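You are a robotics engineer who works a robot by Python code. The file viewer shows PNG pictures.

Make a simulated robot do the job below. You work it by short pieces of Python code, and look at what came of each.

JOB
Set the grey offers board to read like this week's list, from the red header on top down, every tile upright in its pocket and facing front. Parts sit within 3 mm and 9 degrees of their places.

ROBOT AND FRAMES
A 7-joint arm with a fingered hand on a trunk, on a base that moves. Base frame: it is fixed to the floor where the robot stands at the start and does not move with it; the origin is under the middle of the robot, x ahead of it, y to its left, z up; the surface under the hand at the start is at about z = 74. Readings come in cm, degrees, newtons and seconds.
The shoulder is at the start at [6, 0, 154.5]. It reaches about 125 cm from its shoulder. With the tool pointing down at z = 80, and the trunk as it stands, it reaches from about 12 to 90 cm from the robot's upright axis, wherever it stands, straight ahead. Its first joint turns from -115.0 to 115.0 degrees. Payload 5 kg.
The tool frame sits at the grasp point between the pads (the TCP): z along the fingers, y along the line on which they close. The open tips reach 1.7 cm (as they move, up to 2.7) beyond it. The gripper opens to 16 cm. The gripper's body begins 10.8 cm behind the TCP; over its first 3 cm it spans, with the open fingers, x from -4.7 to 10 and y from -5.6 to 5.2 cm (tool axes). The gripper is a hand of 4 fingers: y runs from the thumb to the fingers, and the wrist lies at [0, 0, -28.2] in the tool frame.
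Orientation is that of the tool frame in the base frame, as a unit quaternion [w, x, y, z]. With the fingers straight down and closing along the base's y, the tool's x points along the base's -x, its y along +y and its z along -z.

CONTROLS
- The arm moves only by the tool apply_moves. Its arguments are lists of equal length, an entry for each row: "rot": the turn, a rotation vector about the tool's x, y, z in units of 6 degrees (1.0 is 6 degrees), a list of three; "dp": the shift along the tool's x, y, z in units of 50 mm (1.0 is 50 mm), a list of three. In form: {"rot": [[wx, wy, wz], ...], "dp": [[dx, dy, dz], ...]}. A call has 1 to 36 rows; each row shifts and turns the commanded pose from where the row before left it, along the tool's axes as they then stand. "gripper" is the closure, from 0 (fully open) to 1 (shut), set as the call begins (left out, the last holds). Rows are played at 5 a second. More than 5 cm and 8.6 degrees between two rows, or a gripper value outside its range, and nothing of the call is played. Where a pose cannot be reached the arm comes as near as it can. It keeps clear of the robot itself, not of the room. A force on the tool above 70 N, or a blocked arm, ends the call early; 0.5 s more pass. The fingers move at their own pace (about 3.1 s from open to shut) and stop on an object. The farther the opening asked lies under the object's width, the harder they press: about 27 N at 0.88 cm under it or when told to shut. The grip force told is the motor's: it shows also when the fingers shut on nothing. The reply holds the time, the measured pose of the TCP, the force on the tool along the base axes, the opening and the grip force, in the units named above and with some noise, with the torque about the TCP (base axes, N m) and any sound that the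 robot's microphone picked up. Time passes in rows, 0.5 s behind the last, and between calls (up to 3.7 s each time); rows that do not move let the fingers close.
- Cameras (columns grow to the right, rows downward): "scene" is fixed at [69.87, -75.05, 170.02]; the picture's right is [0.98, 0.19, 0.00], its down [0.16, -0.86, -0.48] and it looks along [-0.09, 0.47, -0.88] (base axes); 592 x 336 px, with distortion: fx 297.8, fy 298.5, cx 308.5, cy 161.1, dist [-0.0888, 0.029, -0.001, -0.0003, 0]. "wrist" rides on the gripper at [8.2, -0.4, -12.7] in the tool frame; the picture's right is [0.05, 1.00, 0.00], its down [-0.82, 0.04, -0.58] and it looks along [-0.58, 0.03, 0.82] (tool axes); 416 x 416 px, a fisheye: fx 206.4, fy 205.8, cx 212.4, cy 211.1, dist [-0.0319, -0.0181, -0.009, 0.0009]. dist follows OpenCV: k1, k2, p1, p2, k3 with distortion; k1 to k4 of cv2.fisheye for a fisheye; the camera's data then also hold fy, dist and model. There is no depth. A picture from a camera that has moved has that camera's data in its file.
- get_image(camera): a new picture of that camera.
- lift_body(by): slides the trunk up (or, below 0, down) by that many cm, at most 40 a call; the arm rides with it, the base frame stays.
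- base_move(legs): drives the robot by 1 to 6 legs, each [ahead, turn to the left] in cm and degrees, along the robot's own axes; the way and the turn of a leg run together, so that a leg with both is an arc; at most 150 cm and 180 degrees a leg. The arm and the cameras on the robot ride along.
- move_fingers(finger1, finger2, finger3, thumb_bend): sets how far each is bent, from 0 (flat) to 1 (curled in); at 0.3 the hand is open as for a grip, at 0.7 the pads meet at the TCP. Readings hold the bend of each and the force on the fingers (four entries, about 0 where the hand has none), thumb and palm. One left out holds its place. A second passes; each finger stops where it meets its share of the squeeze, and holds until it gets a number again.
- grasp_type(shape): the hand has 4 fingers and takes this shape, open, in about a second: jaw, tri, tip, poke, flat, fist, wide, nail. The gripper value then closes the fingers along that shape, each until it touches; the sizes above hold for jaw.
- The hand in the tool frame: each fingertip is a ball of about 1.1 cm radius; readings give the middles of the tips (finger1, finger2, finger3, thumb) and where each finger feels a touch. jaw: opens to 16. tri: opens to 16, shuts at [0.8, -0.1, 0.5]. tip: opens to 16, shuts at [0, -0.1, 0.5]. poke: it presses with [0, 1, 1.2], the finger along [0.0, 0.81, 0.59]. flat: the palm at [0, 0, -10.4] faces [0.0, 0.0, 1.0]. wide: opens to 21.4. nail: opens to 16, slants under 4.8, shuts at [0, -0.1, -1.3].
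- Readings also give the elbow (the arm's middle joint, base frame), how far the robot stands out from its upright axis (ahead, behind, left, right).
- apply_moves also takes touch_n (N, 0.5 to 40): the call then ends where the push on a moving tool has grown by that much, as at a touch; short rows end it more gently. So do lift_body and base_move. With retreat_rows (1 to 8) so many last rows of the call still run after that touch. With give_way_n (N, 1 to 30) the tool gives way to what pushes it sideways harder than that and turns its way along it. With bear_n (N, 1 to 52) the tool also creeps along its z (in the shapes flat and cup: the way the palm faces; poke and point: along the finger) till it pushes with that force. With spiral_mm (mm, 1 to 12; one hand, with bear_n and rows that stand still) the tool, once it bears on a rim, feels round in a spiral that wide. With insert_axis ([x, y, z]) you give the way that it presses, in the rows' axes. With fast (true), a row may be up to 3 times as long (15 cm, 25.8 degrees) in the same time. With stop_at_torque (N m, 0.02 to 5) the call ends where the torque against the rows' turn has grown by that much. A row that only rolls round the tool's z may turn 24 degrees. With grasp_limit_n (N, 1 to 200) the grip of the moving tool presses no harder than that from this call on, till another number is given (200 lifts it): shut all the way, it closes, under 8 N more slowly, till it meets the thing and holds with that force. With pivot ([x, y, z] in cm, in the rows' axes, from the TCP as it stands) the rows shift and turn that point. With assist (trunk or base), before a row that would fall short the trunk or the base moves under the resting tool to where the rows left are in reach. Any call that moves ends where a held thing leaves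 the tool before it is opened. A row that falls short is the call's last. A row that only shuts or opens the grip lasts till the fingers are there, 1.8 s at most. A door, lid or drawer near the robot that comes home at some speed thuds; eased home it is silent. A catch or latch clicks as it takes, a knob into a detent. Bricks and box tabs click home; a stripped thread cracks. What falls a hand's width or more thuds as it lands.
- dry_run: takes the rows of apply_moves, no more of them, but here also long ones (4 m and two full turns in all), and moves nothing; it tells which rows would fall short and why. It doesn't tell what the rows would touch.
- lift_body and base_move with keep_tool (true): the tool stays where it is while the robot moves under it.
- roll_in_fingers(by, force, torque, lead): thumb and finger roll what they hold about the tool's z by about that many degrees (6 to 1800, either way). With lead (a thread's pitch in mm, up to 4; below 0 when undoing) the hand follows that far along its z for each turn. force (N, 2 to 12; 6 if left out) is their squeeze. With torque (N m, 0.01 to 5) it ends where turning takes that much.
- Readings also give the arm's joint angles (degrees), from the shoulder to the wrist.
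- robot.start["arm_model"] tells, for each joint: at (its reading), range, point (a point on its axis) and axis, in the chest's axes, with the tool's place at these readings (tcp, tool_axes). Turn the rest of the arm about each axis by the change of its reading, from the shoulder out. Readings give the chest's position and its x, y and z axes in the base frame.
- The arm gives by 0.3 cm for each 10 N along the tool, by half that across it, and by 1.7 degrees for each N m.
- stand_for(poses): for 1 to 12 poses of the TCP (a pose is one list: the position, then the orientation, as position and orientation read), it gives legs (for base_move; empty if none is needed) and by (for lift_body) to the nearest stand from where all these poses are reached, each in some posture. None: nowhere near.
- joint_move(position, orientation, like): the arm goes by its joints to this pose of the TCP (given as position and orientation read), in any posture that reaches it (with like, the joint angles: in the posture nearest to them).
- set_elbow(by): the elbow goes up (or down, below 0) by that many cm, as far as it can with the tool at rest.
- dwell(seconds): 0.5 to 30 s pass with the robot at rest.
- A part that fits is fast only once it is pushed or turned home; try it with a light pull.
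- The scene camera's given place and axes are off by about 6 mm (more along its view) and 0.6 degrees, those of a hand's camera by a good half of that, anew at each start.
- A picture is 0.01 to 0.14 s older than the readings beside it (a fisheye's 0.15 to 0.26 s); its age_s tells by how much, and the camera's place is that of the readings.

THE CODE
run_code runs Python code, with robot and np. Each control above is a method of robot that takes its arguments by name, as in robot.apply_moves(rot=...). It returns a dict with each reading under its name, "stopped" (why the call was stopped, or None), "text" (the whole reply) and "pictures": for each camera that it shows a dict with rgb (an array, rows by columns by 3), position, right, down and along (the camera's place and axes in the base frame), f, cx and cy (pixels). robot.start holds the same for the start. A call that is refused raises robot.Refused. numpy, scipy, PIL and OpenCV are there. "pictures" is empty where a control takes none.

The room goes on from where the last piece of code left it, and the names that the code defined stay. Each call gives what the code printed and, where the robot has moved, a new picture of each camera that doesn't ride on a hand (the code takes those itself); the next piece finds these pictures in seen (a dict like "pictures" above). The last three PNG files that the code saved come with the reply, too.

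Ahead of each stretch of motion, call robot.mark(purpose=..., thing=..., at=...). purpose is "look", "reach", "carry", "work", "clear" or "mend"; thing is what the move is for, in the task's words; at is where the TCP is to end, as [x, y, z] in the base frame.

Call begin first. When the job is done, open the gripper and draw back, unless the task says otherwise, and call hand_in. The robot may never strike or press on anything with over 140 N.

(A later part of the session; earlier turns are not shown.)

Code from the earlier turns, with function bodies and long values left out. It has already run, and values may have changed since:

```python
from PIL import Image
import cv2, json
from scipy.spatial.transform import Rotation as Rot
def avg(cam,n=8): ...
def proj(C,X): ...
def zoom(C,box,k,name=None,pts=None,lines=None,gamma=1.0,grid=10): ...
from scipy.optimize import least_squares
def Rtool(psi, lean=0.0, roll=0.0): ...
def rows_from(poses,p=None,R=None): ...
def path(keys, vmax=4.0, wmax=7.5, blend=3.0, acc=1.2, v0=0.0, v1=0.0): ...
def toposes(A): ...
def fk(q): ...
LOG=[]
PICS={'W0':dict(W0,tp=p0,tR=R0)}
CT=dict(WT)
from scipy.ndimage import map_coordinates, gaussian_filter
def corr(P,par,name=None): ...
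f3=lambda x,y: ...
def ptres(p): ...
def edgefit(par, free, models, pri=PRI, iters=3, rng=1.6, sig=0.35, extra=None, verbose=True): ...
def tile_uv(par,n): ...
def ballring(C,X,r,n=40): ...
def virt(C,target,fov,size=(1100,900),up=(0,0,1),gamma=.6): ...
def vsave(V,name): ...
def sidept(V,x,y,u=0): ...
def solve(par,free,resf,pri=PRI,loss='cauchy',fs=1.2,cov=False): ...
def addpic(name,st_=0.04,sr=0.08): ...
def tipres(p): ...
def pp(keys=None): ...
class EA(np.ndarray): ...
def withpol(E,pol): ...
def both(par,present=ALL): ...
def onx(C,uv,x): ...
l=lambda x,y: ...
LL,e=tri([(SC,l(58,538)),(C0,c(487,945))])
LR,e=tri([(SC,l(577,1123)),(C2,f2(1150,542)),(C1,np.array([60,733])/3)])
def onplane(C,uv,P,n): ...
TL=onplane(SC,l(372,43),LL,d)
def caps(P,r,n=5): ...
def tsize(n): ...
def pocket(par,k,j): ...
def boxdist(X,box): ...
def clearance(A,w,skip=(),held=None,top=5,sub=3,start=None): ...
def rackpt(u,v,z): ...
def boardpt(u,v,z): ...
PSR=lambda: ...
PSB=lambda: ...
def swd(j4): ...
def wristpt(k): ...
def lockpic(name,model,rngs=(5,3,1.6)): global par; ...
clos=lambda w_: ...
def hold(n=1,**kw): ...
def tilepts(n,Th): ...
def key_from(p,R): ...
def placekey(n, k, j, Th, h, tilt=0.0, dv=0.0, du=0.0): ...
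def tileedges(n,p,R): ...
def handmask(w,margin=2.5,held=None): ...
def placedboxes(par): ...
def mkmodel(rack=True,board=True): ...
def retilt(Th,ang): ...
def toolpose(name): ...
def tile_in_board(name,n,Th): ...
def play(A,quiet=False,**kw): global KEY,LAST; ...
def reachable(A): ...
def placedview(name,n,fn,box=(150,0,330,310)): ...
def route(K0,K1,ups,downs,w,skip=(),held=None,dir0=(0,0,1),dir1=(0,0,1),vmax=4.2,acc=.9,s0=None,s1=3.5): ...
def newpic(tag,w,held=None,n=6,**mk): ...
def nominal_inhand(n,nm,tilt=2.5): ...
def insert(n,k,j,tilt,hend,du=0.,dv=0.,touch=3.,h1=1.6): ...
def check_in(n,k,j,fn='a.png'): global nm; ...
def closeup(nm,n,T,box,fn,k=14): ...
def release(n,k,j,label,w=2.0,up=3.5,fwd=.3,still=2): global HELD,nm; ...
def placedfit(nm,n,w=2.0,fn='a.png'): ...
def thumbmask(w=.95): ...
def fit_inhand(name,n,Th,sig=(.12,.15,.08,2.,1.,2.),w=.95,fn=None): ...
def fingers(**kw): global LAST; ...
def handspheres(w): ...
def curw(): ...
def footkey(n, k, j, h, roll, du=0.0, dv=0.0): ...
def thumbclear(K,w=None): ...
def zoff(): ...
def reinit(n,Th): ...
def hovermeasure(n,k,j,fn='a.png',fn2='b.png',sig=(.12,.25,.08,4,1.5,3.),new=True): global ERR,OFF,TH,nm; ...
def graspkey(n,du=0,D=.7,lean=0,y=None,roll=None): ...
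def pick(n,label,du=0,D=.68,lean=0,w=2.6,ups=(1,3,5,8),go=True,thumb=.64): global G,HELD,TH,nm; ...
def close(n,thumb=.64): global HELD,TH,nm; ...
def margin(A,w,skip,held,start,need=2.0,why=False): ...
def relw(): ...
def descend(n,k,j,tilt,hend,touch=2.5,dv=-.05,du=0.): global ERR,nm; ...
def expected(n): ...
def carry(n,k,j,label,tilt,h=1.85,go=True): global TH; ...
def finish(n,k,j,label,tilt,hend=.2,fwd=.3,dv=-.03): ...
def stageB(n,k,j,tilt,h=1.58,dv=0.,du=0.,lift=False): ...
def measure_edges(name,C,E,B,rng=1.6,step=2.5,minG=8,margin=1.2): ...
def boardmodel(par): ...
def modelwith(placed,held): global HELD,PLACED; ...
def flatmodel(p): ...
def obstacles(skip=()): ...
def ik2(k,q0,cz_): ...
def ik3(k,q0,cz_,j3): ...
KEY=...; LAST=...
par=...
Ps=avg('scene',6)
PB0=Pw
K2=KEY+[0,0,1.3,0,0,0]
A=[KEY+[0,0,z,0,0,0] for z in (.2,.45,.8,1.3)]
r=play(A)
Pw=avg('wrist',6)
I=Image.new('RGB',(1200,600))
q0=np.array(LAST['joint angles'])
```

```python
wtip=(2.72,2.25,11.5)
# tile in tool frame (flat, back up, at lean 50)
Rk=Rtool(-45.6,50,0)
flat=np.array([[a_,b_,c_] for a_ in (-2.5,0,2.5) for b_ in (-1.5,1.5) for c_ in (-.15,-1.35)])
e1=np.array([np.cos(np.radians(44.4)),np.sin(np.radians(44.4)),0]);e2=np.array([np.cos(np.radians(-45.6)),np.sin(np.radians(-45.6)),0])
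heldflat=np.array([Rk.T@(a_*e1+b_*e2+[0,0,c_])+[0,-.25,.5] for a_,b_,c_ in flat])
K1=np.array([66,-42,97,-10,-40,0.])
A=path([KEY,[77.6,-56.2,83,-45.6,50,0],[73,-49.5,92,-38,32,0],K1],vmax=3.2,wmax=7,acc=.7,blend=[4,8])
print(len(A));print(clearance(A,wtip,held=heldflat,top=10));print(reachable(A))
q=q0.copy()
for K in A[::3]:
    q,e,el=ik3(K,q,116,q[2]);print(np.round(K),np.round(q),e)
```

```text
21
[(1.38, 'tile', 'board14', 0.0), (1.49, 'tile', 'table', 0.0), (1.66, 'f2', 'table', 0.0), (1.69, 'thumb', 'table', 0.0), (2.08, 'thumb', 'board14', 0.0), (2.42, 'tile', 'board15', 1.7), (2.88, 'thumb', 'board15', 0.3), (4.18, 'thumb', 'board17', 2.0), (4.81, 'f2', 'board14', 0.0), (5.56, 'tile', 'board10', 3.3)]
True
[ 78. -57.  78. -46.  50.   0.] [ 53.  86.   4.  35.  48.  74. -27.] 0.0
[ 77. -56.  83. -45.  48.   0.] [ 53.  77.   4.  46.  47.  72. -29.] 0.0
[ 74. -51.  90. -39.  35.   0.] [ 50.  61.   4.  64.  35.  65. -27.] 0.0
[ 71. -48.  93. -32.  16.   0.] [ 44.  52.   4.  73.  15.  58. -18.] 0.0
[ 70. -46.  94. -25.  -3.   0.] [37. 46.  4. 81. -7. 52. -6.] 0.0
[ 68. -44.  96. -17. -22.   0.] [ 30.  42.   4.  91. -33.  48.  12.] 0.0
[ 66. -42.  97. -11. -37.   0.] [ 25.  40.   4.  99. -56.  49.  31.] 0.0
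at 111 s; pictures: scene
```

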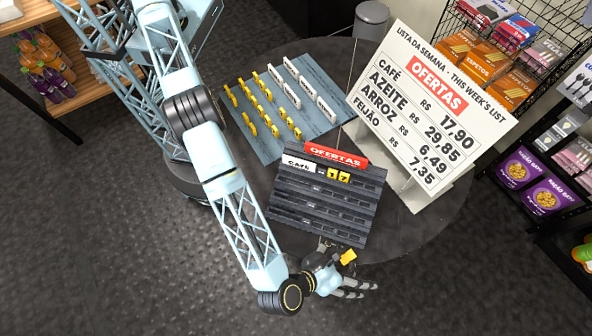

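```python
robot.mark(purpose='mend',thing='fallen 9',at=K1[:3].tolist())
r=play(A)
PB1=avg('wrist',6);Ps=avg('scene',10);S_=corr(Ps,par)
uv=proj(S_,KEY[:3]);print(uv)
zoom(S_,(int(uv[0])-30,int(uv[1])-30,int(uv[0])+30,int(uv[1])+30),12,'b.png',gamma=1)
zoom(PB1,(100,80,330,310),3.5,'a.png',gamma=.9,grid=20)
```

```text
t 115.3   p [66.11, -42.13, 96.85] err [ 0.11 -0.13 -0.15] F [0.7, 0.4, -0.1] w 2.67 ff [0.0, 2.9, 0.0, 0.0, 2.8, 0.0]
   j [-11.3, 49.8, -45.6, 101.2, -11.9, 31.9, -0.1] tips [[2.97, 10.44, -0.03], [-0.01, 2.24, 0.67], [-3.0, 10.41, -0.03], [0.07, -2.72, 0.35]] [None, [-0.11, 1.38, 0.68], None, [-0.37, -1.65, 0.66]]
[316.54 178.08]
at 115 s; pictures: scene, b.png, a.png
```

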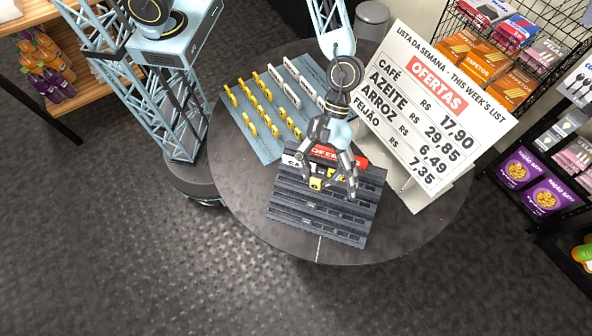

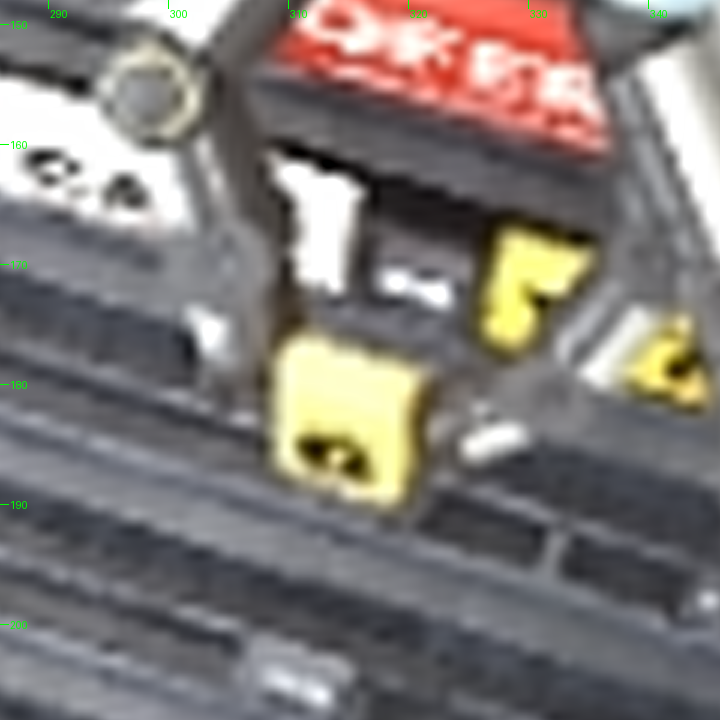

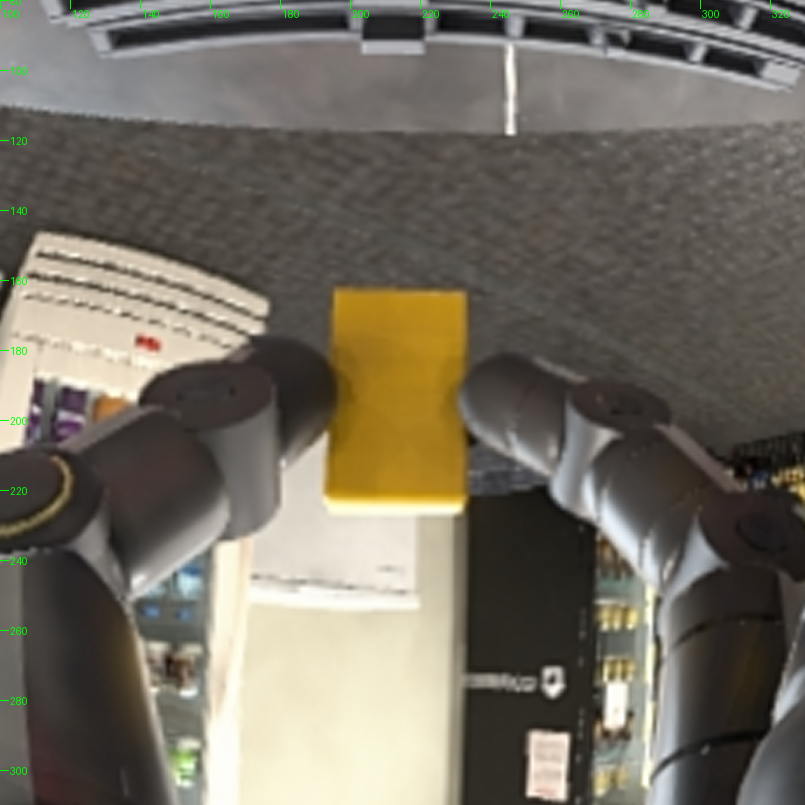

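```python
print(LAST['elbow'],LAST['chest position'])
Ps=avg('scene',30);S_=corr(Ps,par)
im=Ps['rgb'];np.set_printoptions(linewidth=200)
print(np.round(im[175:192,307:323,0]-im[175:192,307:323,1]).astype(int))
print(np.round(im[175:192,307:323,1]).astype(int))
def armclear(q,cz,base=(0.1,-.1)):
    _,_,pts=fk(q);pts=pts+[base[0],base[1],cz];O=obstacles();out={}
    for nm_,a_,b_,rad in (('upper',pts[1],pts[3],8),('fore',pts[3],pts[5],6.5),('wrist',pts[5],pts[6],6.5)):
        X=a_+(b_-a_)*np.linspace(0,1,15)[:,None];out[nm_]=round(float(boxdist(X,O['list']).min()-rad),1)
    return out
print(armclear(np.array(LAST['joint angles']),116))
C2=dict(S_);d=im[...,0]-im[...,1];C2['rgb']=np.stack([np.clip(128+5*d,0,255)]*3,-1)
I=Image.new('RGB',(1200,600));I.paste(zoom(S_,(303,171,327,195),25,None,gamma=2.5),(0,0));I.paste(zoom(C2,(303,171,327,195),25,None),(600,0));I.save('a.png')
```

```text
[46.08, 4.65, 145.95] [-0.05, 0.03, 116.1]
[[ 5  7 10 11 11  8  4  3  2  2  2  1  0  0  0  0]
 [ 5  8 10 11 10  8  6  5  3  3  3  2  1  1  0  0]
 [ 6  9 10  9  0  0  5  4  3  4  4  4  3  2  2  1]
 [ 6  8  8  6  0  0  0  0  0  3  3  4  5  5  5  4]
 [ 7  7  6  0  0  0  0  0  0  0  0  0  5  8  9  8]
 [ 7  7  5  0  0  0  0  0  0  0  0  0  0  0 13 11]
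 [ 6  6  4  0  0  0  0  0  0  0  0  0  0 14 17 13]
 [ 4  4  3  0  0  0  0  1  0  0  0  0  0 16 17 12]
 [ 3  3  2  0  0  6  0  0  0  0  1  0  0 15 14  9]
 [ 2  2  2  0  6  9  8  6  5  0  0  0  0 14 13  8]
 [ 2  2  1  0  7 11 11 10  9  7  5  0  0 14 13  8]
 [ 2  2  2  0  8 11 13 13 11  9  7  0  0 13 13  8]
 [ 2  2  3  5  8 11 14 14 12 11  8  0  3 12 10  6]
 [ 0  1  3  5  6  9 12 11 11 12 10  0 10 10  7  4]
 [-2 -1  0  2  3  4  6  6  7  9  9  0 10  9  5  3]
 [-2 -2 -2 -1 -1  0  1  2  3  5  6  7  8  6  4  2]
 [-2 -2 -2 -2 -2 -2 -1 -1  0  1  2  3  4  3  2  2]]
[[127 119  76  51  64 116 114 113 106 108 117 122 115  96 107 118]
 [123 120  71  96 156 171 163 119 103  94  94 105 113 109 115 114]
 [118 115  97 200 255 255 244 189 170 148  96  94 103 102  91  92]
 [112 103 156 247 255 255 255 255 255 244 193 181 161 122 112 114]
 [ 96  76 168 255 255 254 255 255 255 255 255 255 245 215 176 134]
 [ 83  60 162 255 255 255 255 255 254 255 255 255 255 255 160  89]
 [100  90 176 255 254 254 255 255 255 255 255 254 255 222 108  70]
 [106  89 179 255 255 255 255 254 253 255 255 255 255 183  86  77]
 [160 111 174 255 255 244 255 255 255 255 253 255 255 164  67 127]
 [ 83 105 192 255 225 186 208 214 218 255 255 255 255 166  79 153]
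 [ 70  61 166 255 111  42  58 107 123 196 239 255 255 178  76 112]
 [ 97  81 172 255 161  51  74 226 137  86 217 255 255 184  88  79]
 [ 93  93 135 207 225 148 129 165  54  57 178 255 252 167  95  86]
 [119 104  95 113 158 169 196 194 173 133 178 255 243 129  86 107]
 [140 133 122 109 125 130 135 150 230 236 243 255 231 114  90  82]
 [ 98 108 123 134 142 137 100 105 131 135 145 179 142  91  97  75]
 [112  98  97 102 115 127 127 127 115 113 115  96  96 103  86  57]]
{'upper': 37.1, 'fore': 16.9, 'wrist': 16.9}
at 115 s; pictures: a.png
```

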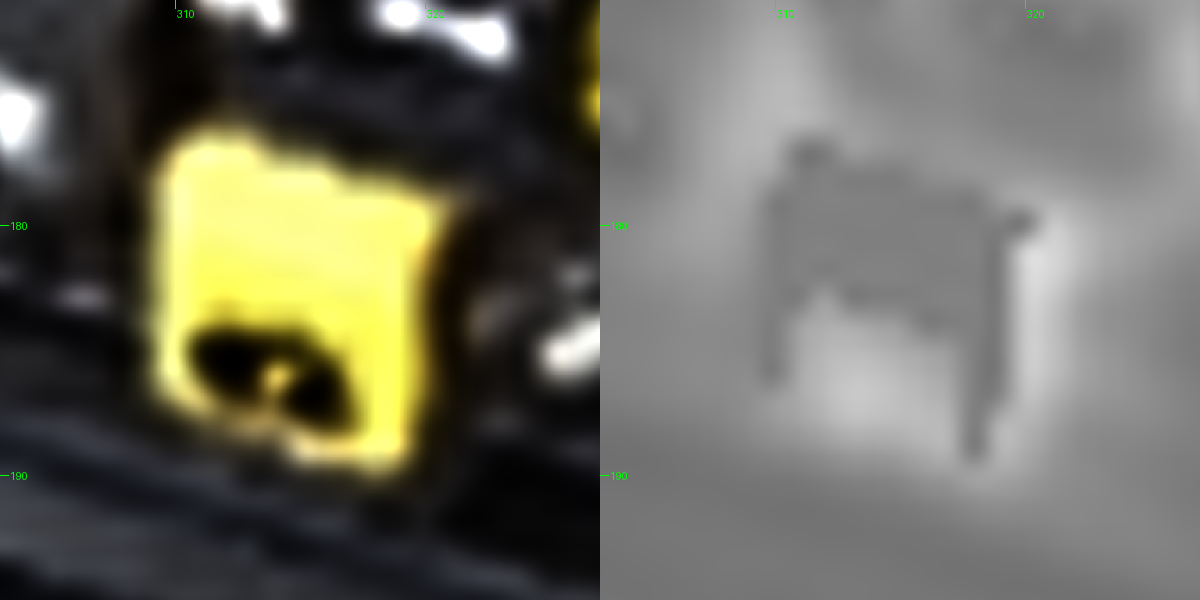

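```python
print(list(PICS.keys()))
# fit tile pose in tool frame from wrist picture corners (back face) 
Ct=corr(dict(CT,rgb=PB1['rgb']),par)
def edgepts(C,T,sz=(3,1.2,5),rg=2.5,thr=12):
    pass
F=PB1['rgb'][...,0]-PB1['rgb'][...,2]
zoom(PB1,(180,150,250,240),10,'a.png',gamma=1,grid=10)
zoom(S_,(275,135,365,195),10,'b.png',gamma=1.5)
```

```text
['W0', 'W1', 'W2', 'S0', 'W3', 'W4', 'W5', '_t', 'W6', 'W7', 'g11', 'c12', 'h13', 'i14', 'i15', 'i16', 'r17', 'g18', 'c19', 'c20', 'tmp', 'h21', 'h22', 'h23', 'r24', 'g25', 'c26', 'h27', 'h28', 'i29', 'r30', 'g31', 'c32', 'h33', 'h34', 'i35', 'h36', 'i37', 'r38', 'F0', 'S1', 'F1', 'F2']
at 115 s; pictures: a.png, b.png
```

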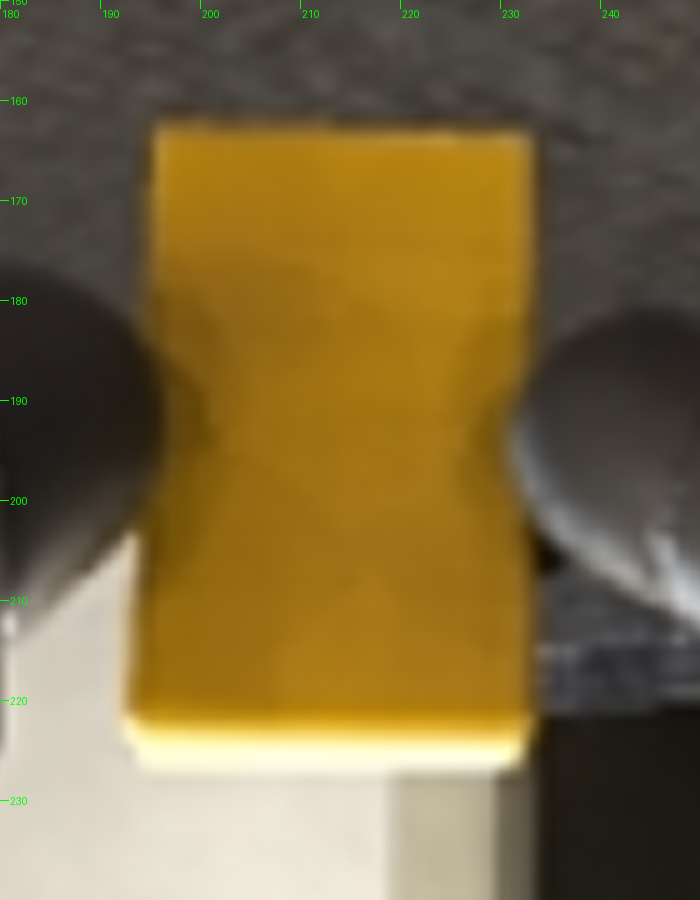

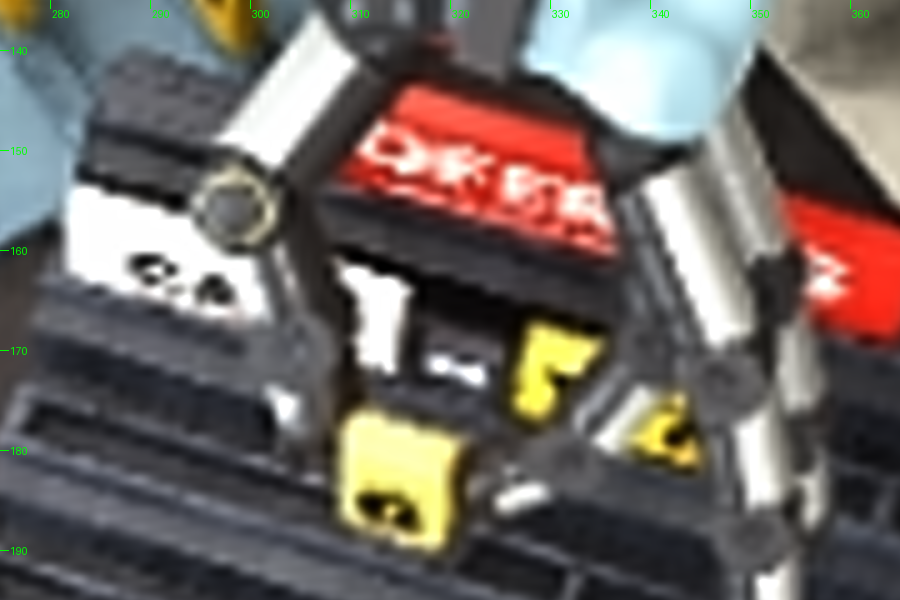

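```python
Ct=corr(CT,par)
# tile frame as for held tiles: origin top centre, z down the tile, y = face normal, x along width
def pinchT(x):
    # nominal: at lean -40 tile vertical. tile z (down) in tool axes; face normal in tool axes
    Rk=Rtool(0,-40,0);zt=Rk.T@[0,0,-1];yt=Rk.T@[0,-1,0];R=np.array([np.cross(yt,zt),yt,zt]).T
    R=Rot.from_rotvec(np.radians(x[3:])).as_matrix()@R
    c_=np.array([0,-.25,.5])+x[:3];return c_+R@[0,.6,-2.5],R
obs=np.array([[195.2,162.4],[233.5,163.4],[192.2,222.3],[233.3,222.3],[193.8,226.9],[231.7,227.0]])
loc=np.array([[1.5,-.6,5],[-1.5,-.6,5],[1.5,-.6,0],[-1.5,-.6,0],[1.5,.6,0],[-1.5,.6,0]])
p,R=pinchT(np.zeros(6));print(R,proj(Ct,p+loc@R.T))
if proj(Ct,p+loc@R.T)[0,0]>212: loc[:,0]*=-1
def f(x):
    p,R=pinchT(x);return np.r_[((proj(Ct,p+loc@R.T)-obs)/.3).ravel(),x/[.5,.3,.5,5,10,5]]
s=least_squares(f,np.zeros(6));print(s.x,s.fun,np.sqrt(np.diag(np.linalg.inv(s.jac.T@s.jac))))
TP=pinchT(s.x)
tp=np.array(LAST['position']);tR=Rtool(*KEY[3:]);pw=tp+tR@TP[0];Rw=tR@TP[1];print(pw,Rw)
E,_=tileedges('9a',pw,Rw)
L=[[tuple(u_) for u_ in proj(S_,e)] for e in E]
I1=zoom(S_,(303,171,327,195),25,None,gamma=2,lines=L)
I=Image.new('RGB',(1200,600));I.paste(I1,(0,0));I.save('a.png')
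ims=[zoom(PICS[k_],(0,0,416,416),1.2,None,gamma=.8,grid=50) for k_ in ('W0','W1','W2','W3','W4','W5')]
I=Image.new('RGB',(1500,1000))
for i,q_ in enumerate(ims): I.paste(q_,(500*(i%3),500*(i//3)))
I.save('b.png')
```

```text
[[ 0.   -0.77  0.64]
 [ 1.    0.    0.  ]
 [ 0.    0.64  0.77]] [[231.22 164.93]
 [192.84 163.24]
 [230.91 228.15]
 [188.43 226.5 ]
 [229.   230.89]
 [189.68 229.36]]
[-0.01  0.19  0.51 -1.2  -3.62 -2.22] [ 1.51  0.74 -2.78 -0.51 -0.92 -0.49  1.24  2.3  -0.97 -2.16  1.83  0.11 -0.03  0.64  1.03 -0.24 -0.36 -0.44] [0.04 0.01 0.05 0.68 0.73 0.6 ]
[ 65.91 -43.21  98.61] [[ 0.99 -0.13 -0.02]
 [-0.13 -0.99 -0.06]
 [-0.01  0.06 -1.  ]]
at 115 s; pictures: a.png, b.png
```

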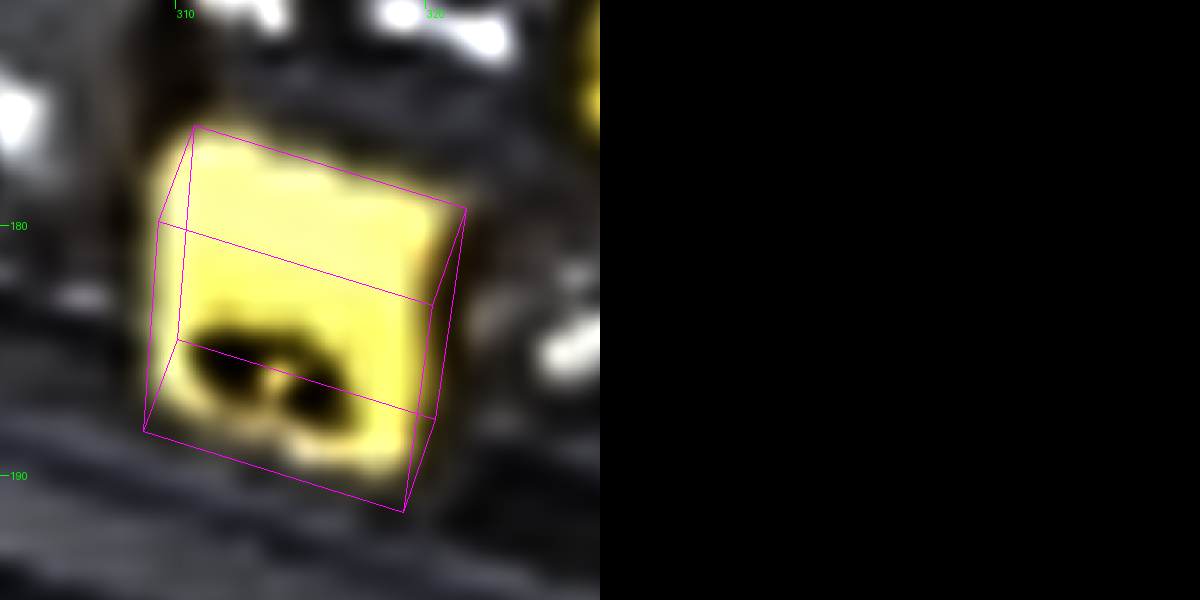

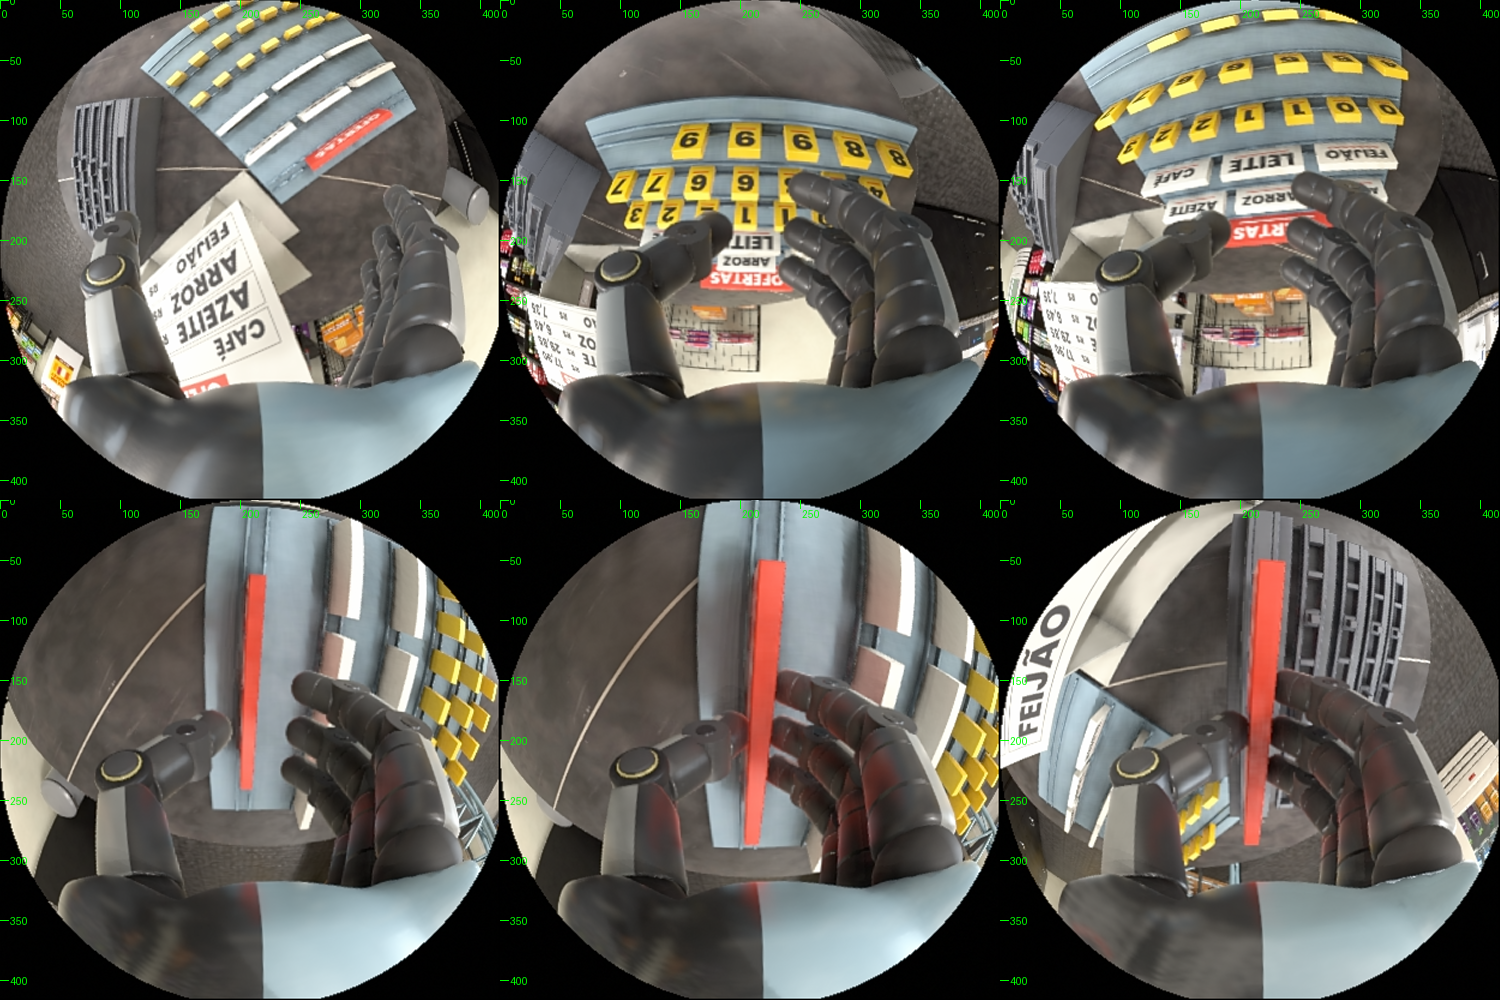

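```python
def rect(C,pw,Rw,k=40,m=.4):
    xs=np.arange(-1.5-m,1.5+m,1/k);zs=np.arange(-m,5+m,1/k);X,Z=np.meshgrid(xs,zs)
    Q=pw+np.stack([X,np.full_like(X,.6),Z],-1).reshape(-1,3)@Rw.T;uv=proj(C,Q).reshape(X.shape+(2,)).astype(np.float32)
    return cv2.remap(C['rgb'].astype(np.float32),uv[...,0],uv[...,1],cv2.INTER_CUBIC)
C1=corr(PICS['W1'],par,'W1');outs=[]
for n_ in ('9a','9b','6a'):
    u,v,wd,zt=tile_uv(par,n_);outs.append(rect(C1,rackpt(u,v,zt),Rtool(PSR())))
print(Rtool(PSR()))
outs.append(rect(S_,pw,Rw))
im=np.clip(np.concatenate(outs,1),0,255).astype(np.uint8);Image.fromarray(im).resize((im.shape[1]*2,im.shape[0]*2),Image.BICUBIC).save('a.png')
```

```text
[[ 0.69 -0.72  0.  ]
 [-0.72 -0.69  0.  ]
 [ 0.    0.   -1.  ]]
at 115 s; pictures: a.png
```

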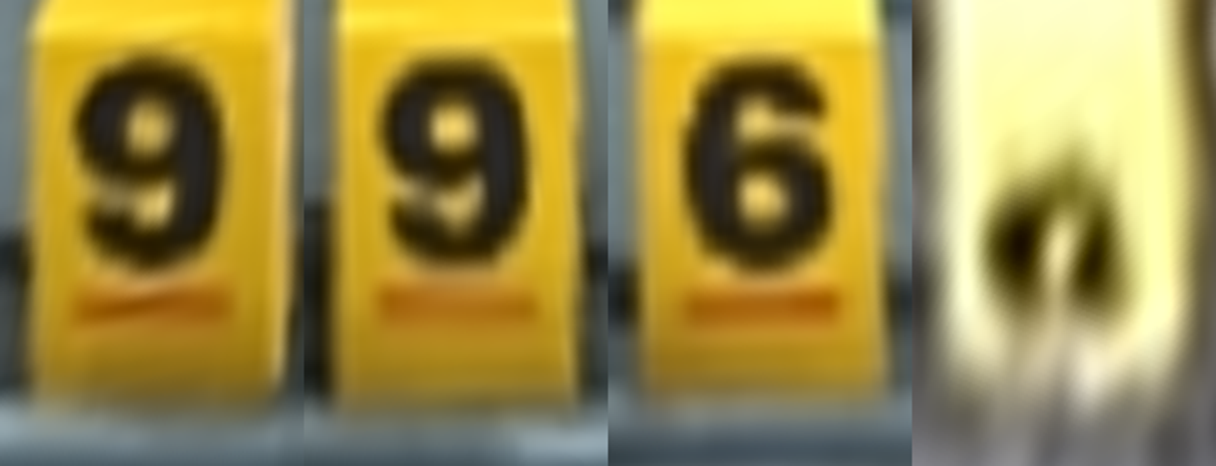

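```python
for r in LOG[-12:]:
    print(r['time'],r.get('shape'),r['bend'],r['fingertips'],r['gripper_width'],r['finger forces'],r['position'],r['contact_force'])
print(robot.start['text'])
Ps0=PICS['S1'];zoom(corr(Ps,par),(190,20,420,200),4.5,'a.png',gamma=.7,grid=20)
zoom(PICS['W3'],(100,30,320,290),3.5,'b.png',gamma=.8,grid=20)
```

```text
79.0 fingers [0.64, 0.75, 0.63, 0.63] [[3.06, 2.29, 0.71], [0.03, 0.21, -0.18], [-2.87, 2.38, 0.69], [0.04, -2.63, 0.38]] 4.3 [0.0, 7.2, 0.0, 0.0, 7.1, 0.0] [78.41, -37.08, 89.34] [-0.1, 0.7, -1.2]
79.4 fingers [0.64, 0.75, 0.63, 0.63] [[3.06, 2.29, 0.71], [0.03, 0.21, -0.18], [-2.87, 2.38, 0.69], [0.04, -2.63, 0.38]] 4.3 [0.0, 7.2, 0.0, 0.0, 7.1, 0.0] [78.23, -37.3, 89.14] [-0.5, 0.7, 0.1]
80.8 fingers [0.64, 0.75, 0.63, 0.64] [[3.06, 2.29, 0.71], [0.04, 0.05, -0.16], [-2.87, 2.38, 0.69], [0.05, -2.64, 0.6]] 4.41 [0.1, 5.4, 0.0, 0.1, 5.3, 0.0] [78.25, -37.43, 88.5] [-0.2, 1.3, 2.1]
82.2 fingers [0.64, 0.74, 0.63, 0.65] [[3.06, 2.29, 0.71], [0.04, 0.32, -0.19], [-2.87, 2.38, 0.69], [0.03, -2.47, 0.53]] 4.2 [0.0, 7.8, 0.0, 0.1, 7.8, 0.1] [78.09, -37.3, 88.59] [0.2, 0.2, 0.0]
83.8 fingers [0.64, 0.74, 0.63, 0.65] [[3.06, 2.29, 0.71], [0.04, 0.32, -0.19], [-2.87, 2.38, 0.69], [0.03, -2.47, 0.53]] 4.19 [0.1, 7.5, 0.1, 0.0, 8.0, 0.0] [78.19, -37.18, 87.53] [0.1, 0.0, -0.2]
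85.5 jaw [0.63, 0.73, 0.63, 0.64] [[3.01, 2.34, 0.59], [0.06, 0.5, -0.17], [-2.87, 2.38, 0.69], [0.03, -2.83, 0.6]] 2.41 [0.1, 0.0, 0.0, 0.0, 0.1, 0.0] [78.03, -37.59, 90.94] [0.7, 1.1, -0.6]
89.3 jaw [0.63, 0.64, 0.63, 0.64] [[3.01, 2.34, 0.59], [-0.02, 2.35, 0.52], [-2.87, 2.38, 0.69], [0.01, -2.61, 0.37]] 2.58 [0.1, 0.0, 0.0, 0.0, 0.0, 0.0] [73.97, -49.89, 95.88] [0.3, 0.7, 0.1]
105.3 tip [0.05, 0.62, 0.05, 0.59] [[3.03, 12.01, -1.02], [-0.02, 2.74, 0.59], [-3.01, 12.05, -0.98], [0.06, -3.4, 0.42]] 4.07 [0.0, 0.1, 0.1, 0.0, 0.1, 0.0] [78.28, -57.09, 78.0] [0.6, -0.1, 0.0]
107.3 tip [0.01, 0.6, 0.02, 0.59] [[2.96, 12.44, -1.56], [-0.01, 3.11, 0.58], [-2.95, 12.51, -1.56], [0.06, -3.4, 0.42]] 4.12 [0.1, 0.1, 0.0, 0.0, 1.1, 0.1] [78.61, -57.58, 75.91] [-0.3, 0.7, 0.5]
109.4 tip [0.23, 0.65, 0.22, 0.63] [[3.0, 9.92, 0.25], [0.01, 2.11, 0.62], [-2.99, 10.05, 0.21], [0.07, -2.72, 0.35]] 2.55 [0.0, 4.7, 0.1, 0.0, 7.4, 0.0] [78.3, -57.3, 75.67] [-0.5, 0.8, 3.5]
110.6 tip [0.16, 0.64, 0.16, 0.63] [[2.98, 10.88, -0.29], [0.01, 2.25, 0.68], [-2.95, 10.87, -0.4], [0.07, -2.72, 0.35]] 2.51 [0.0, 3.0, 0.0, 0.1, 2.9, 0.0] [78.44, -57.3, 76.95] [0.3, -0.4, -0.2]
115.3 tip [0.19, 0.64, 0.19, 0.63] [[2.97, 10.44, -0.03], [-0.01, 2.24, 0.67], [-3.0, 10.41, -0.03], [0.07, -2.72, 0.35]] 2.67 [0.0, 2.9, 0.0, 0.0, 2.8, 0.0] [66.11, -42.13, 96.85] [0.7, 0.4, -0.1]
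time: 0.0
position: [63.53, -6.15, 110.76]
orientation: [0.0, 0.0, 1.0, -0.001]
contact_force: [0.1, -0.5, -0.4]
wrist_torque: [0.03, 0.01, 0.01]
gripper_width: 16.0
gripper_force: 0.0
shape: jaw
bend: [0.3, 0.3, 0.3, 0.3]
finger forces: [0.0, 0.0, 0.0, 0.0, 0.1, 0.1]
fingertips: [[2.97, 9.0, 0.74], [-0.02, 8.99, 0.68], [-3.01, 9.02, 0.67], [0.01, -9.18, 0.4]]
joint angles: [13.7, 51.8, 9.1, 113.5, -25.8, 16.5, -73.2]
elbow: [46.88, -9.29, 182.06]
trunk travel left (down, up): [-90.0, 9.0]
robot x, y, heading: [0.18, -0.5, -0.1]
stands out: [69.7, 31.0, 35.0, 35.0]
chest position: [0.01, 0.07, 154.51]
chest axes: [[1.0, 0.0, -0.0001], [0.0, 1.0, 0.0], [0.0001, 0.0, 1.0]]
at 115 s; pictures: a.png, b.png
```

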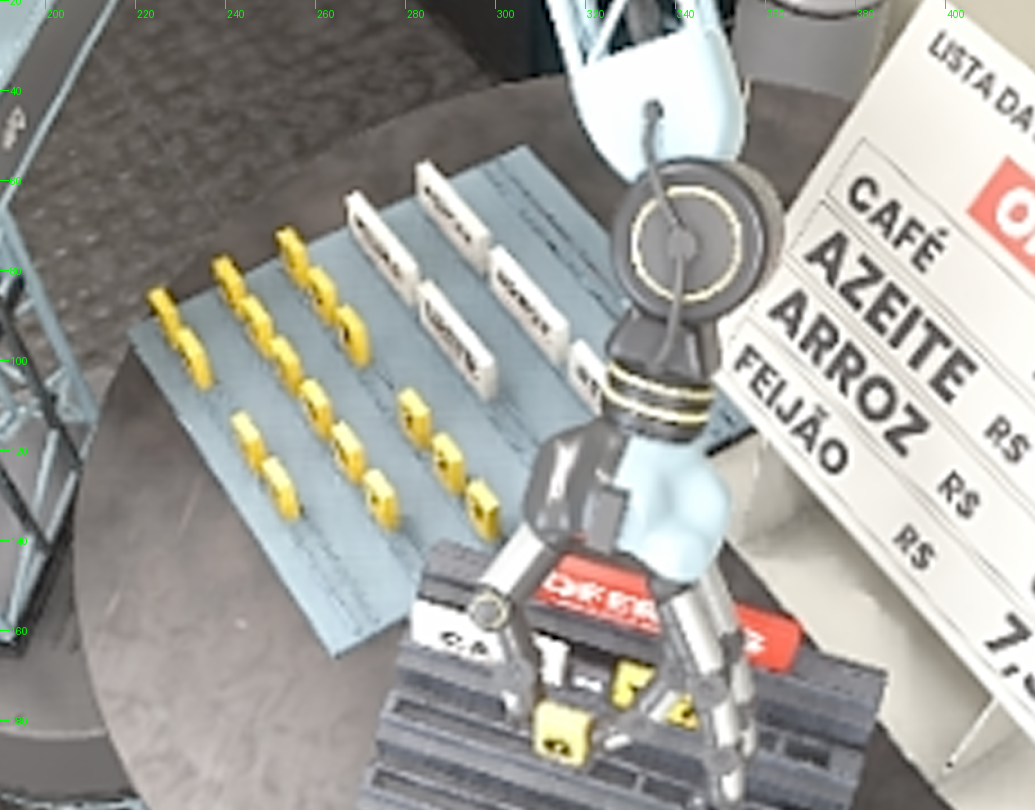

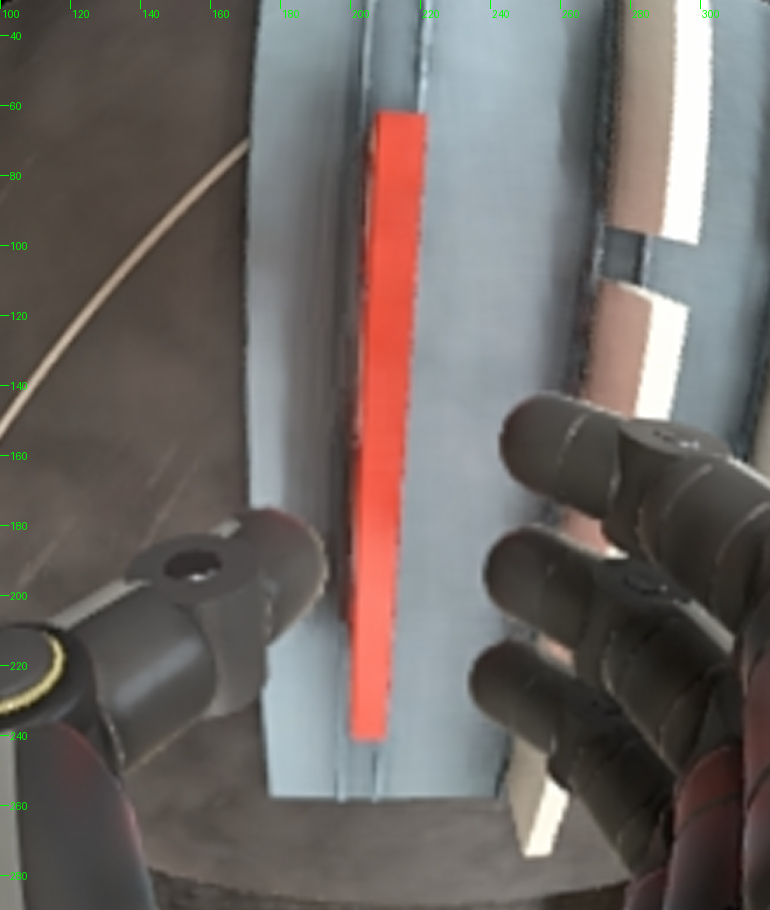

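```python
def back(C,uv,z):
    s=least_squares(lambda x:proj(C,np.array([x[0],x[1],z]))-uv,[50,-20.]);return s.x
# table edge in the scene picture: radial search
G_=S_['rgb'].mean(-1);pts=[]
for h in np.arange(-175,-100,4.):
    d=np.array([np.cos(np.radians(h)),np.sin(np.radians(h))]);rr=np.arange(48,56,.05);P_=np.c_[np.array([69,-6.5])+rr[:,None]*d,np.full(len(rr),74.)]
    acc_=0
    for dh in (-1,-.5,0,.5,1):
        d2=np.array([np.cos(np.radians(h+dh)),np.sin(np.radians(h+dh))]);uv=proj(S_,np.c_[np.array([69,-6.5])+rr[:,None]*d2,np.full(len(rr),74.)]);acc_=acc_+map_coordinates(G_,[uv[:,1],uv[:,0]],order=3)/5
    g=acc_[10:]-acc_[:-10];i=g.argmin();print(h,round(rr[i+5],2),round(g[i],1),end=' | ')
circ=np.array([[69+52*np.cos(t),-6.5+52*np.sin(t),74] for t in np.radians(np.arange(-190,-60,3))])
zoom(S_,(195,100,345,275),5,'a.png',gamma=.6,pts=proj(S_,np.r_[circ,[[35,-35,74],[33,-33,74],[37,-39,74]]]))
print()
q0=np.array(LAST['joint angles'])
for cz in (139,147):
  for j3 in (-45,-20,0,25):
    for K in ([35,-36,76,-130,50,0],[35,-36,76,-130,-40,0],[35,-36,78,-40,0,0]):
        q,e,el=ik3(K,np.array([45,70,j3,110,0,40,0.]),cz,j3)
        print(cz,j3,K[3:],np.round(q),e,np.round(el))
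```

```text
-175.0 54.85 -51.7 | -171.0 54.8 -92.5 | -167.0 54.85 -83.7 | -163.0 51.3 -62.8 | -159.0 51.3 -53.8 | -155.0 51.4 -56.1 | -151.0 51.4 -46.5 | -147.0 51.45 -47.1 | -143.0 51.65 -49.3 | -139.0 51.8 -72.8 | -135.0 51.95 -75.9 | -131.0 53.05 -126.5 | -127.0 52.2 -109.9 | -123.0 52.3 -42.1 | -119.0 52.3 -72.5 | -115.0 52.4 -66.8 | -111.0 52.6 -51.6 | -107.0 52.65 -64.4 | -103.0 52.75 -49.7 | 
139 -45 [-130, 50, 0] [-24. 123. -36. 126.  20. -79. 172.] 0.62 [ 43.  14. 109.]
139 -45 [-130, -40, 0] [ 15.  96. -45.  86.  56.  70.  47.] 0.0 [ 53. -15. 131.]
139 -45 [-40, 0, 0] [  5.  89. -45. 118. 115.  51. -92.] 0.0 [ 55.  -8. 136.]
139 -20 [-130, 50, 0] [ 48.  92. -10. 125. 164.  89. -87.] 1.98 [ 38. -38. 133.]
139 -20 [-130, -40, 0] [ 33.  85. -20.  86.  23.  55.  67.] 0.0 [ 47. -28. 140.]
139 -20 [-40, 0, 0] [ 31.  73. -20. 118. -63. -22.  64.] 0.0 [ 47. -26. 150.]
139 0 [-130, 50, 0] [ 61.  91.   0. 126. -16. -85.  78.] 0.0 [ 30. -43. 133.]
139 0 [-130, -40, 0] [48. 82. -0. 86. -7. 52. 88.] 0.0 [ 39. -37. 142.]
139 0 [-40, 0, 0] [ 51.  70.  -0. 118.   0.  -8. -11.] 0.0 [ 36. -38. 152.]
139 25 [-130, 50, 0] [108. 103.  25. 126. -26. -66.  28.] 0.0 [ -7. -46. 124.]
139 25 [-130, -40, 0] [ 67.  86.  25.  86. -41.  61. 111.] 0.0 [ 27. -45. 138.]
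139 25 [-40, 0, 0] [  77.   75.   25.  118. -115.   27.   88.] 0.0 [ 19. -47. 148.]
147 -45 [-130, 50, 0] [-28. 130. -33. 115.  26. -72. 172.] 0.77 [ 39.  15. 112.]
147 -45 [-130, -40, 0] [ 16. 105. -45.  76.  60.  70.  50.] 0.0 [ 51. -16. 131.]
147 -45 [-40, 0, 0] [  3. 100. -45. 111. 121.  54. -88.] 0.0 [ 54.  -5. 135.]
147 -20 [-130, 50, 0] [ 21. 107. -20. 115.   6. -87. 121.] 0.0 [ 49. -18. 129.]
147 -20 [-130, -40, 0] [ 33.  94. -20.  76.  25.  55.  68.] 0.0 [ 47. -28. 140.]
147 -20 [-40, 0, 0] [ 30.  83. -20. 111. -58. -24.  63.] 0.0 [ 49. -26. 149.]
147 0 [-130, 50, 0] [ 61. 100.   0. 115. -16. -84.  78.] 0.0 [ 30. -42. 134.]
147 0 [-130, -40, 0] [48. 91. -0. 76. -6. 53. 88.] 0.0 [ 39. -37. 142.]
147 0 [-40, 0, 0] [ 51.  79.  -0. 111.   0. -10. -11.] 0.0 [ 37. -39. 152.]
147 25 [-130, 50, 0] [112. 111.  25. 115. -31. -60.  26.] 0.03 [ -9. -42. 125.]
147 25 [-130, -40, 0] [ 66.  95.  25.  76. -44.  61. 110.] 0.0 [ 27. -44. 138.]
147 25 [-40, 0, 0] [  78.   85.   25.  111. -119.   29.   88.] 0.0 [ 18. -49. 148.]
at 115 s; pictures: a.png
```

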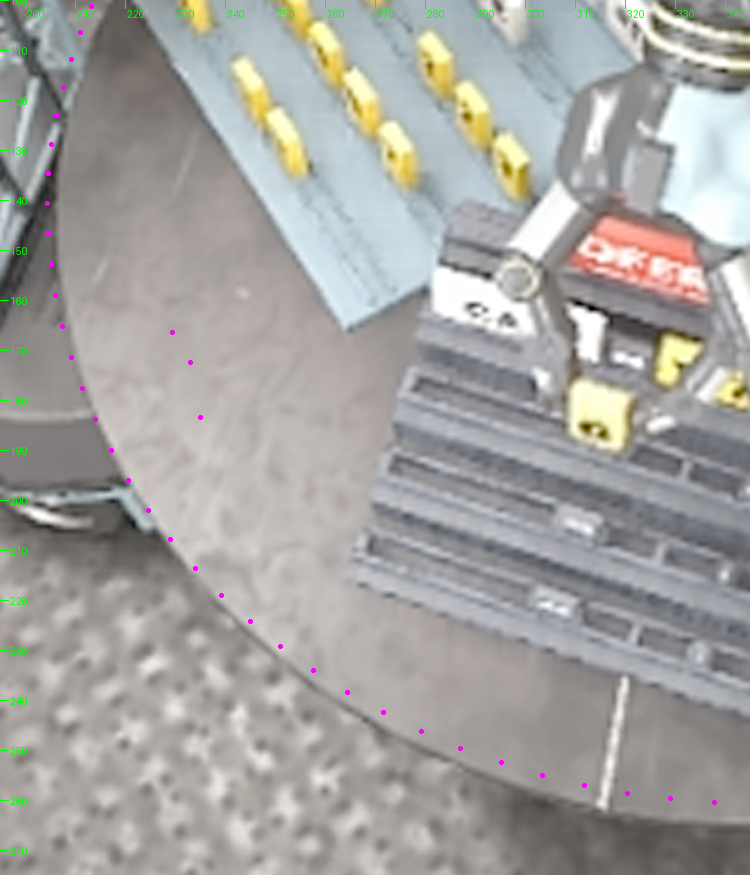

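```python
Qp=np.array([69,-6.5])+45.8*np.array([np.cos(np.radians(-140)),np.sin(np.radians(-140))]);print(Qp)
robot.mark(purpose='mend',thing='fallen 9',at=KEY[:3].tolist())
r=robot.lift_body(by=31,keep_tool=True);LAST=r;LOG.append(r);print(r['text'])
def pk(c_,psi,lean,roll=0):
    # key that puts the pinch axis point (tool [0,-.25,.5]) at c_
    return np.r_[np.array(c_)-Rtool(psi,lean,roll)@[0,-.25,.5],psi,lean,roll]
heldP=tilepts('9a',TP)
KH=pk([*Qp,77.6],-136,48)
A=path([KEY,[50,-42,97,-70,5,0],pk([*Qp,84],-136,44),KH],vmax=3.6,wmax=7.8,acc=.8,blend=[12,4])
print(len(A));print(clearance(A,(2.72,2.25,10.3),held=heldP,top=10));print(reachable(A))
```

```text
[ 33.92 -35.94]
time: 120.3
position: [66.04, -41.95, 96.83]
orientation: [0.22, 0.72, 0.604, -0.262]
contact_force: [0.2, 0.5, 0.8]
wrist_torque: [-0.01, 0.01, -0.02]
gripper_width: 2.57
gripper_force: 2.9
shape: tip
bend: [0.15, 0.64, 0.15, 0.63]
finger forces: [0.0, 2.8, 0.0, 0.0, 2.7, 0.1]
fingertips: [[3.06, 10.92, -0.34], [-0.01, 2.24, 0.67], [-3.06, 10.9, -0.39], [0.07, -2.72, 0.35]]
touch: [-, [-0.26, 1.4, 0.81], -, [-0.24, -1.59, 0.67]]
joint angles: [-7.2, 79.2, -39.1, 91.2, -5.1, 18.1, 11.5]
elbow: [55.72, 3.48, 152.7]
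trunk travel left (down, up): [-82.5, 16.5]
robot x, y, heading: [0.18, -0.5, -0.1]
stands out: [78.7, 31.0, 35.0, 47.5]
chest position: [0.06, 0.02, 146.85]
chest axes: [[1.0, 0.0, -0.0001], [0.0, 1.0, -0.0001], [0.0001, 0.0001, 1.0]]
25
[(0.19, 'f3', 'table', 25.0), (1.74, 'tile', 'table', 25.0), (2.42, 'f2', 'table', 25.0), (2.46, 'thumb', 'table', 25.0), (4.65, 'f1', 'table', 25.0), (7.82, 'cam', 'PHDR', 0.0), (8.0, 'palm', 'table', 25.0), (8.06, 'f1', 'P7b', 0.0), (8.08, 'thumb', 'rack', 25.0), (8.55, 'tile', 'PCAFE', 12.7)]
True
at 120 s; pictures: scene
```

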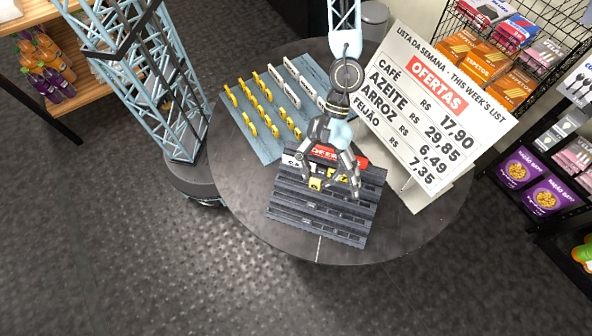

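```python
def minnorm(A,q,cz,K0=None,sub=4,W=np.ones(7)):
    A=np.array([KEY if K0 is None else K0]+list(A));t=np.linspace(0,len(A)-1,(len(A)-1)*sub+1);A=np.stack([np.interp(t,np.arange(len(A)),A[:,j]) for j in range(6)],1);out=[]
    for K in A:
        p=K[:3]-[0,0,cz];R=Rtool(*K[3:])
        for it in range(3):
            def e(q): a_,b_,_=fk(q);return np.r_[a_-p,30*Rot.from_matrix(b_@R.T).as_rotvec()]
            e0=e(q);J=np.array([(e(q+.01*np.eye(7)[i])-e0)/.01 for i in range(7)]).T*W
            q=q-W*(J.T@np.linalg.solve(J@J.T+1e-5*np.eye(6),e0))
        out.append(q)
    return np.array(out)[::sub]
q0=np.array(LAST['joint angles']);Qs=minnorm(A,q0,146.85)
for K,q in list(zip(A,Qs[1:]))[::3]: print(np.round(K),np.round(q),np.round(fk(q)[2][3]+[0,0,146.85]),armclear(q,146.85))
rot,dp=rows_from(toposes(A));print(robot.dry_run(rot=rot,dp=dp))
```

```text
[ 66. -42.  97. -11. -39.   0.] [ -6.  78. -38.  91.  -5.  19.  11.] [ 56.   3. 154.] {'upper': 36.2, 'fore': 17.4, 'wrist': 17.4}
[ 63. -42.  97. -22. -31.   0.] [  2.  73. -32.  92.  -1.  23.  10.] [ 55.  -4. 158.] {'upper': 40.6, 'fore': 21.7, 'wrist': 21.6}
[ 58. -42.  97. -41. -17.   0.] [ 16.  66. -21.  95.   7.  25.   8.] [ 51. -15. 163.] {'upper': 49.3, 'fore': 30.6, 'wrist': 29.0}
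[ 53. -42.  97. -60.  -3.   0.] [ 33.  61.  -9. 102.  17.  19.   6.] [ 44. -26. 167.] {'upper': 59.6, 'fore': 39.9, 'wrist': 36.8}
[ 48. -41.  95. -79.  10.   0.] [ 56.  61.   9. 112.  24.   3.   3.] [ 32. -38. 167.] {'upper': 68.2, 'fore': 46.2, 'wrist': 41.9}
[ 43. -39.  91. -99.  22.   0.] [ 83.  72.  28. 122.  18. -21.   6.] [ 14. -48. 159.] {'upper': 72.2, 'fore': 48.1, 'wrist': 43.5}
[  38.  -37.   88. -119.   34.    0.] [102.  89.  34. 128.   1. -47.  13.] [ -2. -49. 144.] {'upper': 72.2, 'fore': 47.9, 'wrist': 43.9}
[  34.  -36.   82. -136.   45.    0.] [114. 107.  28. 125. -19. -65.  20.] [-11. -44. 129.] {'upper': 72.2, 'fore': 46.5, 'wrist': 43.4}
[  33.  -36.   78. -136.   48.    0.] [115. 111.  26. 120. -26. -65.  23.] [-11. -42. 125.] {'upper': 72.2, 'fore': 46.0, 'wrist': 43.3}
{'stopped': None, 'text': 'every row is in reach\nfingertips at the last pose, as now bent (base frame): [[26.9, -44.6, 80.3], [32.2, -37.7, 77.4], [24.1, -41.7, 75.8], [35.7, -34.1, 77.5]]', 'every row is in reach': '', 'fingertips at the last pose, as now bent (base frame)': [[26.9, -44.6, 80.3], [32.2, -37.7, 77.4], [24.1, -41.7, 75.8], [35.7, -34.1, 77.5]], 'pictures': {}}
at 120 s; pictures: scene
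```

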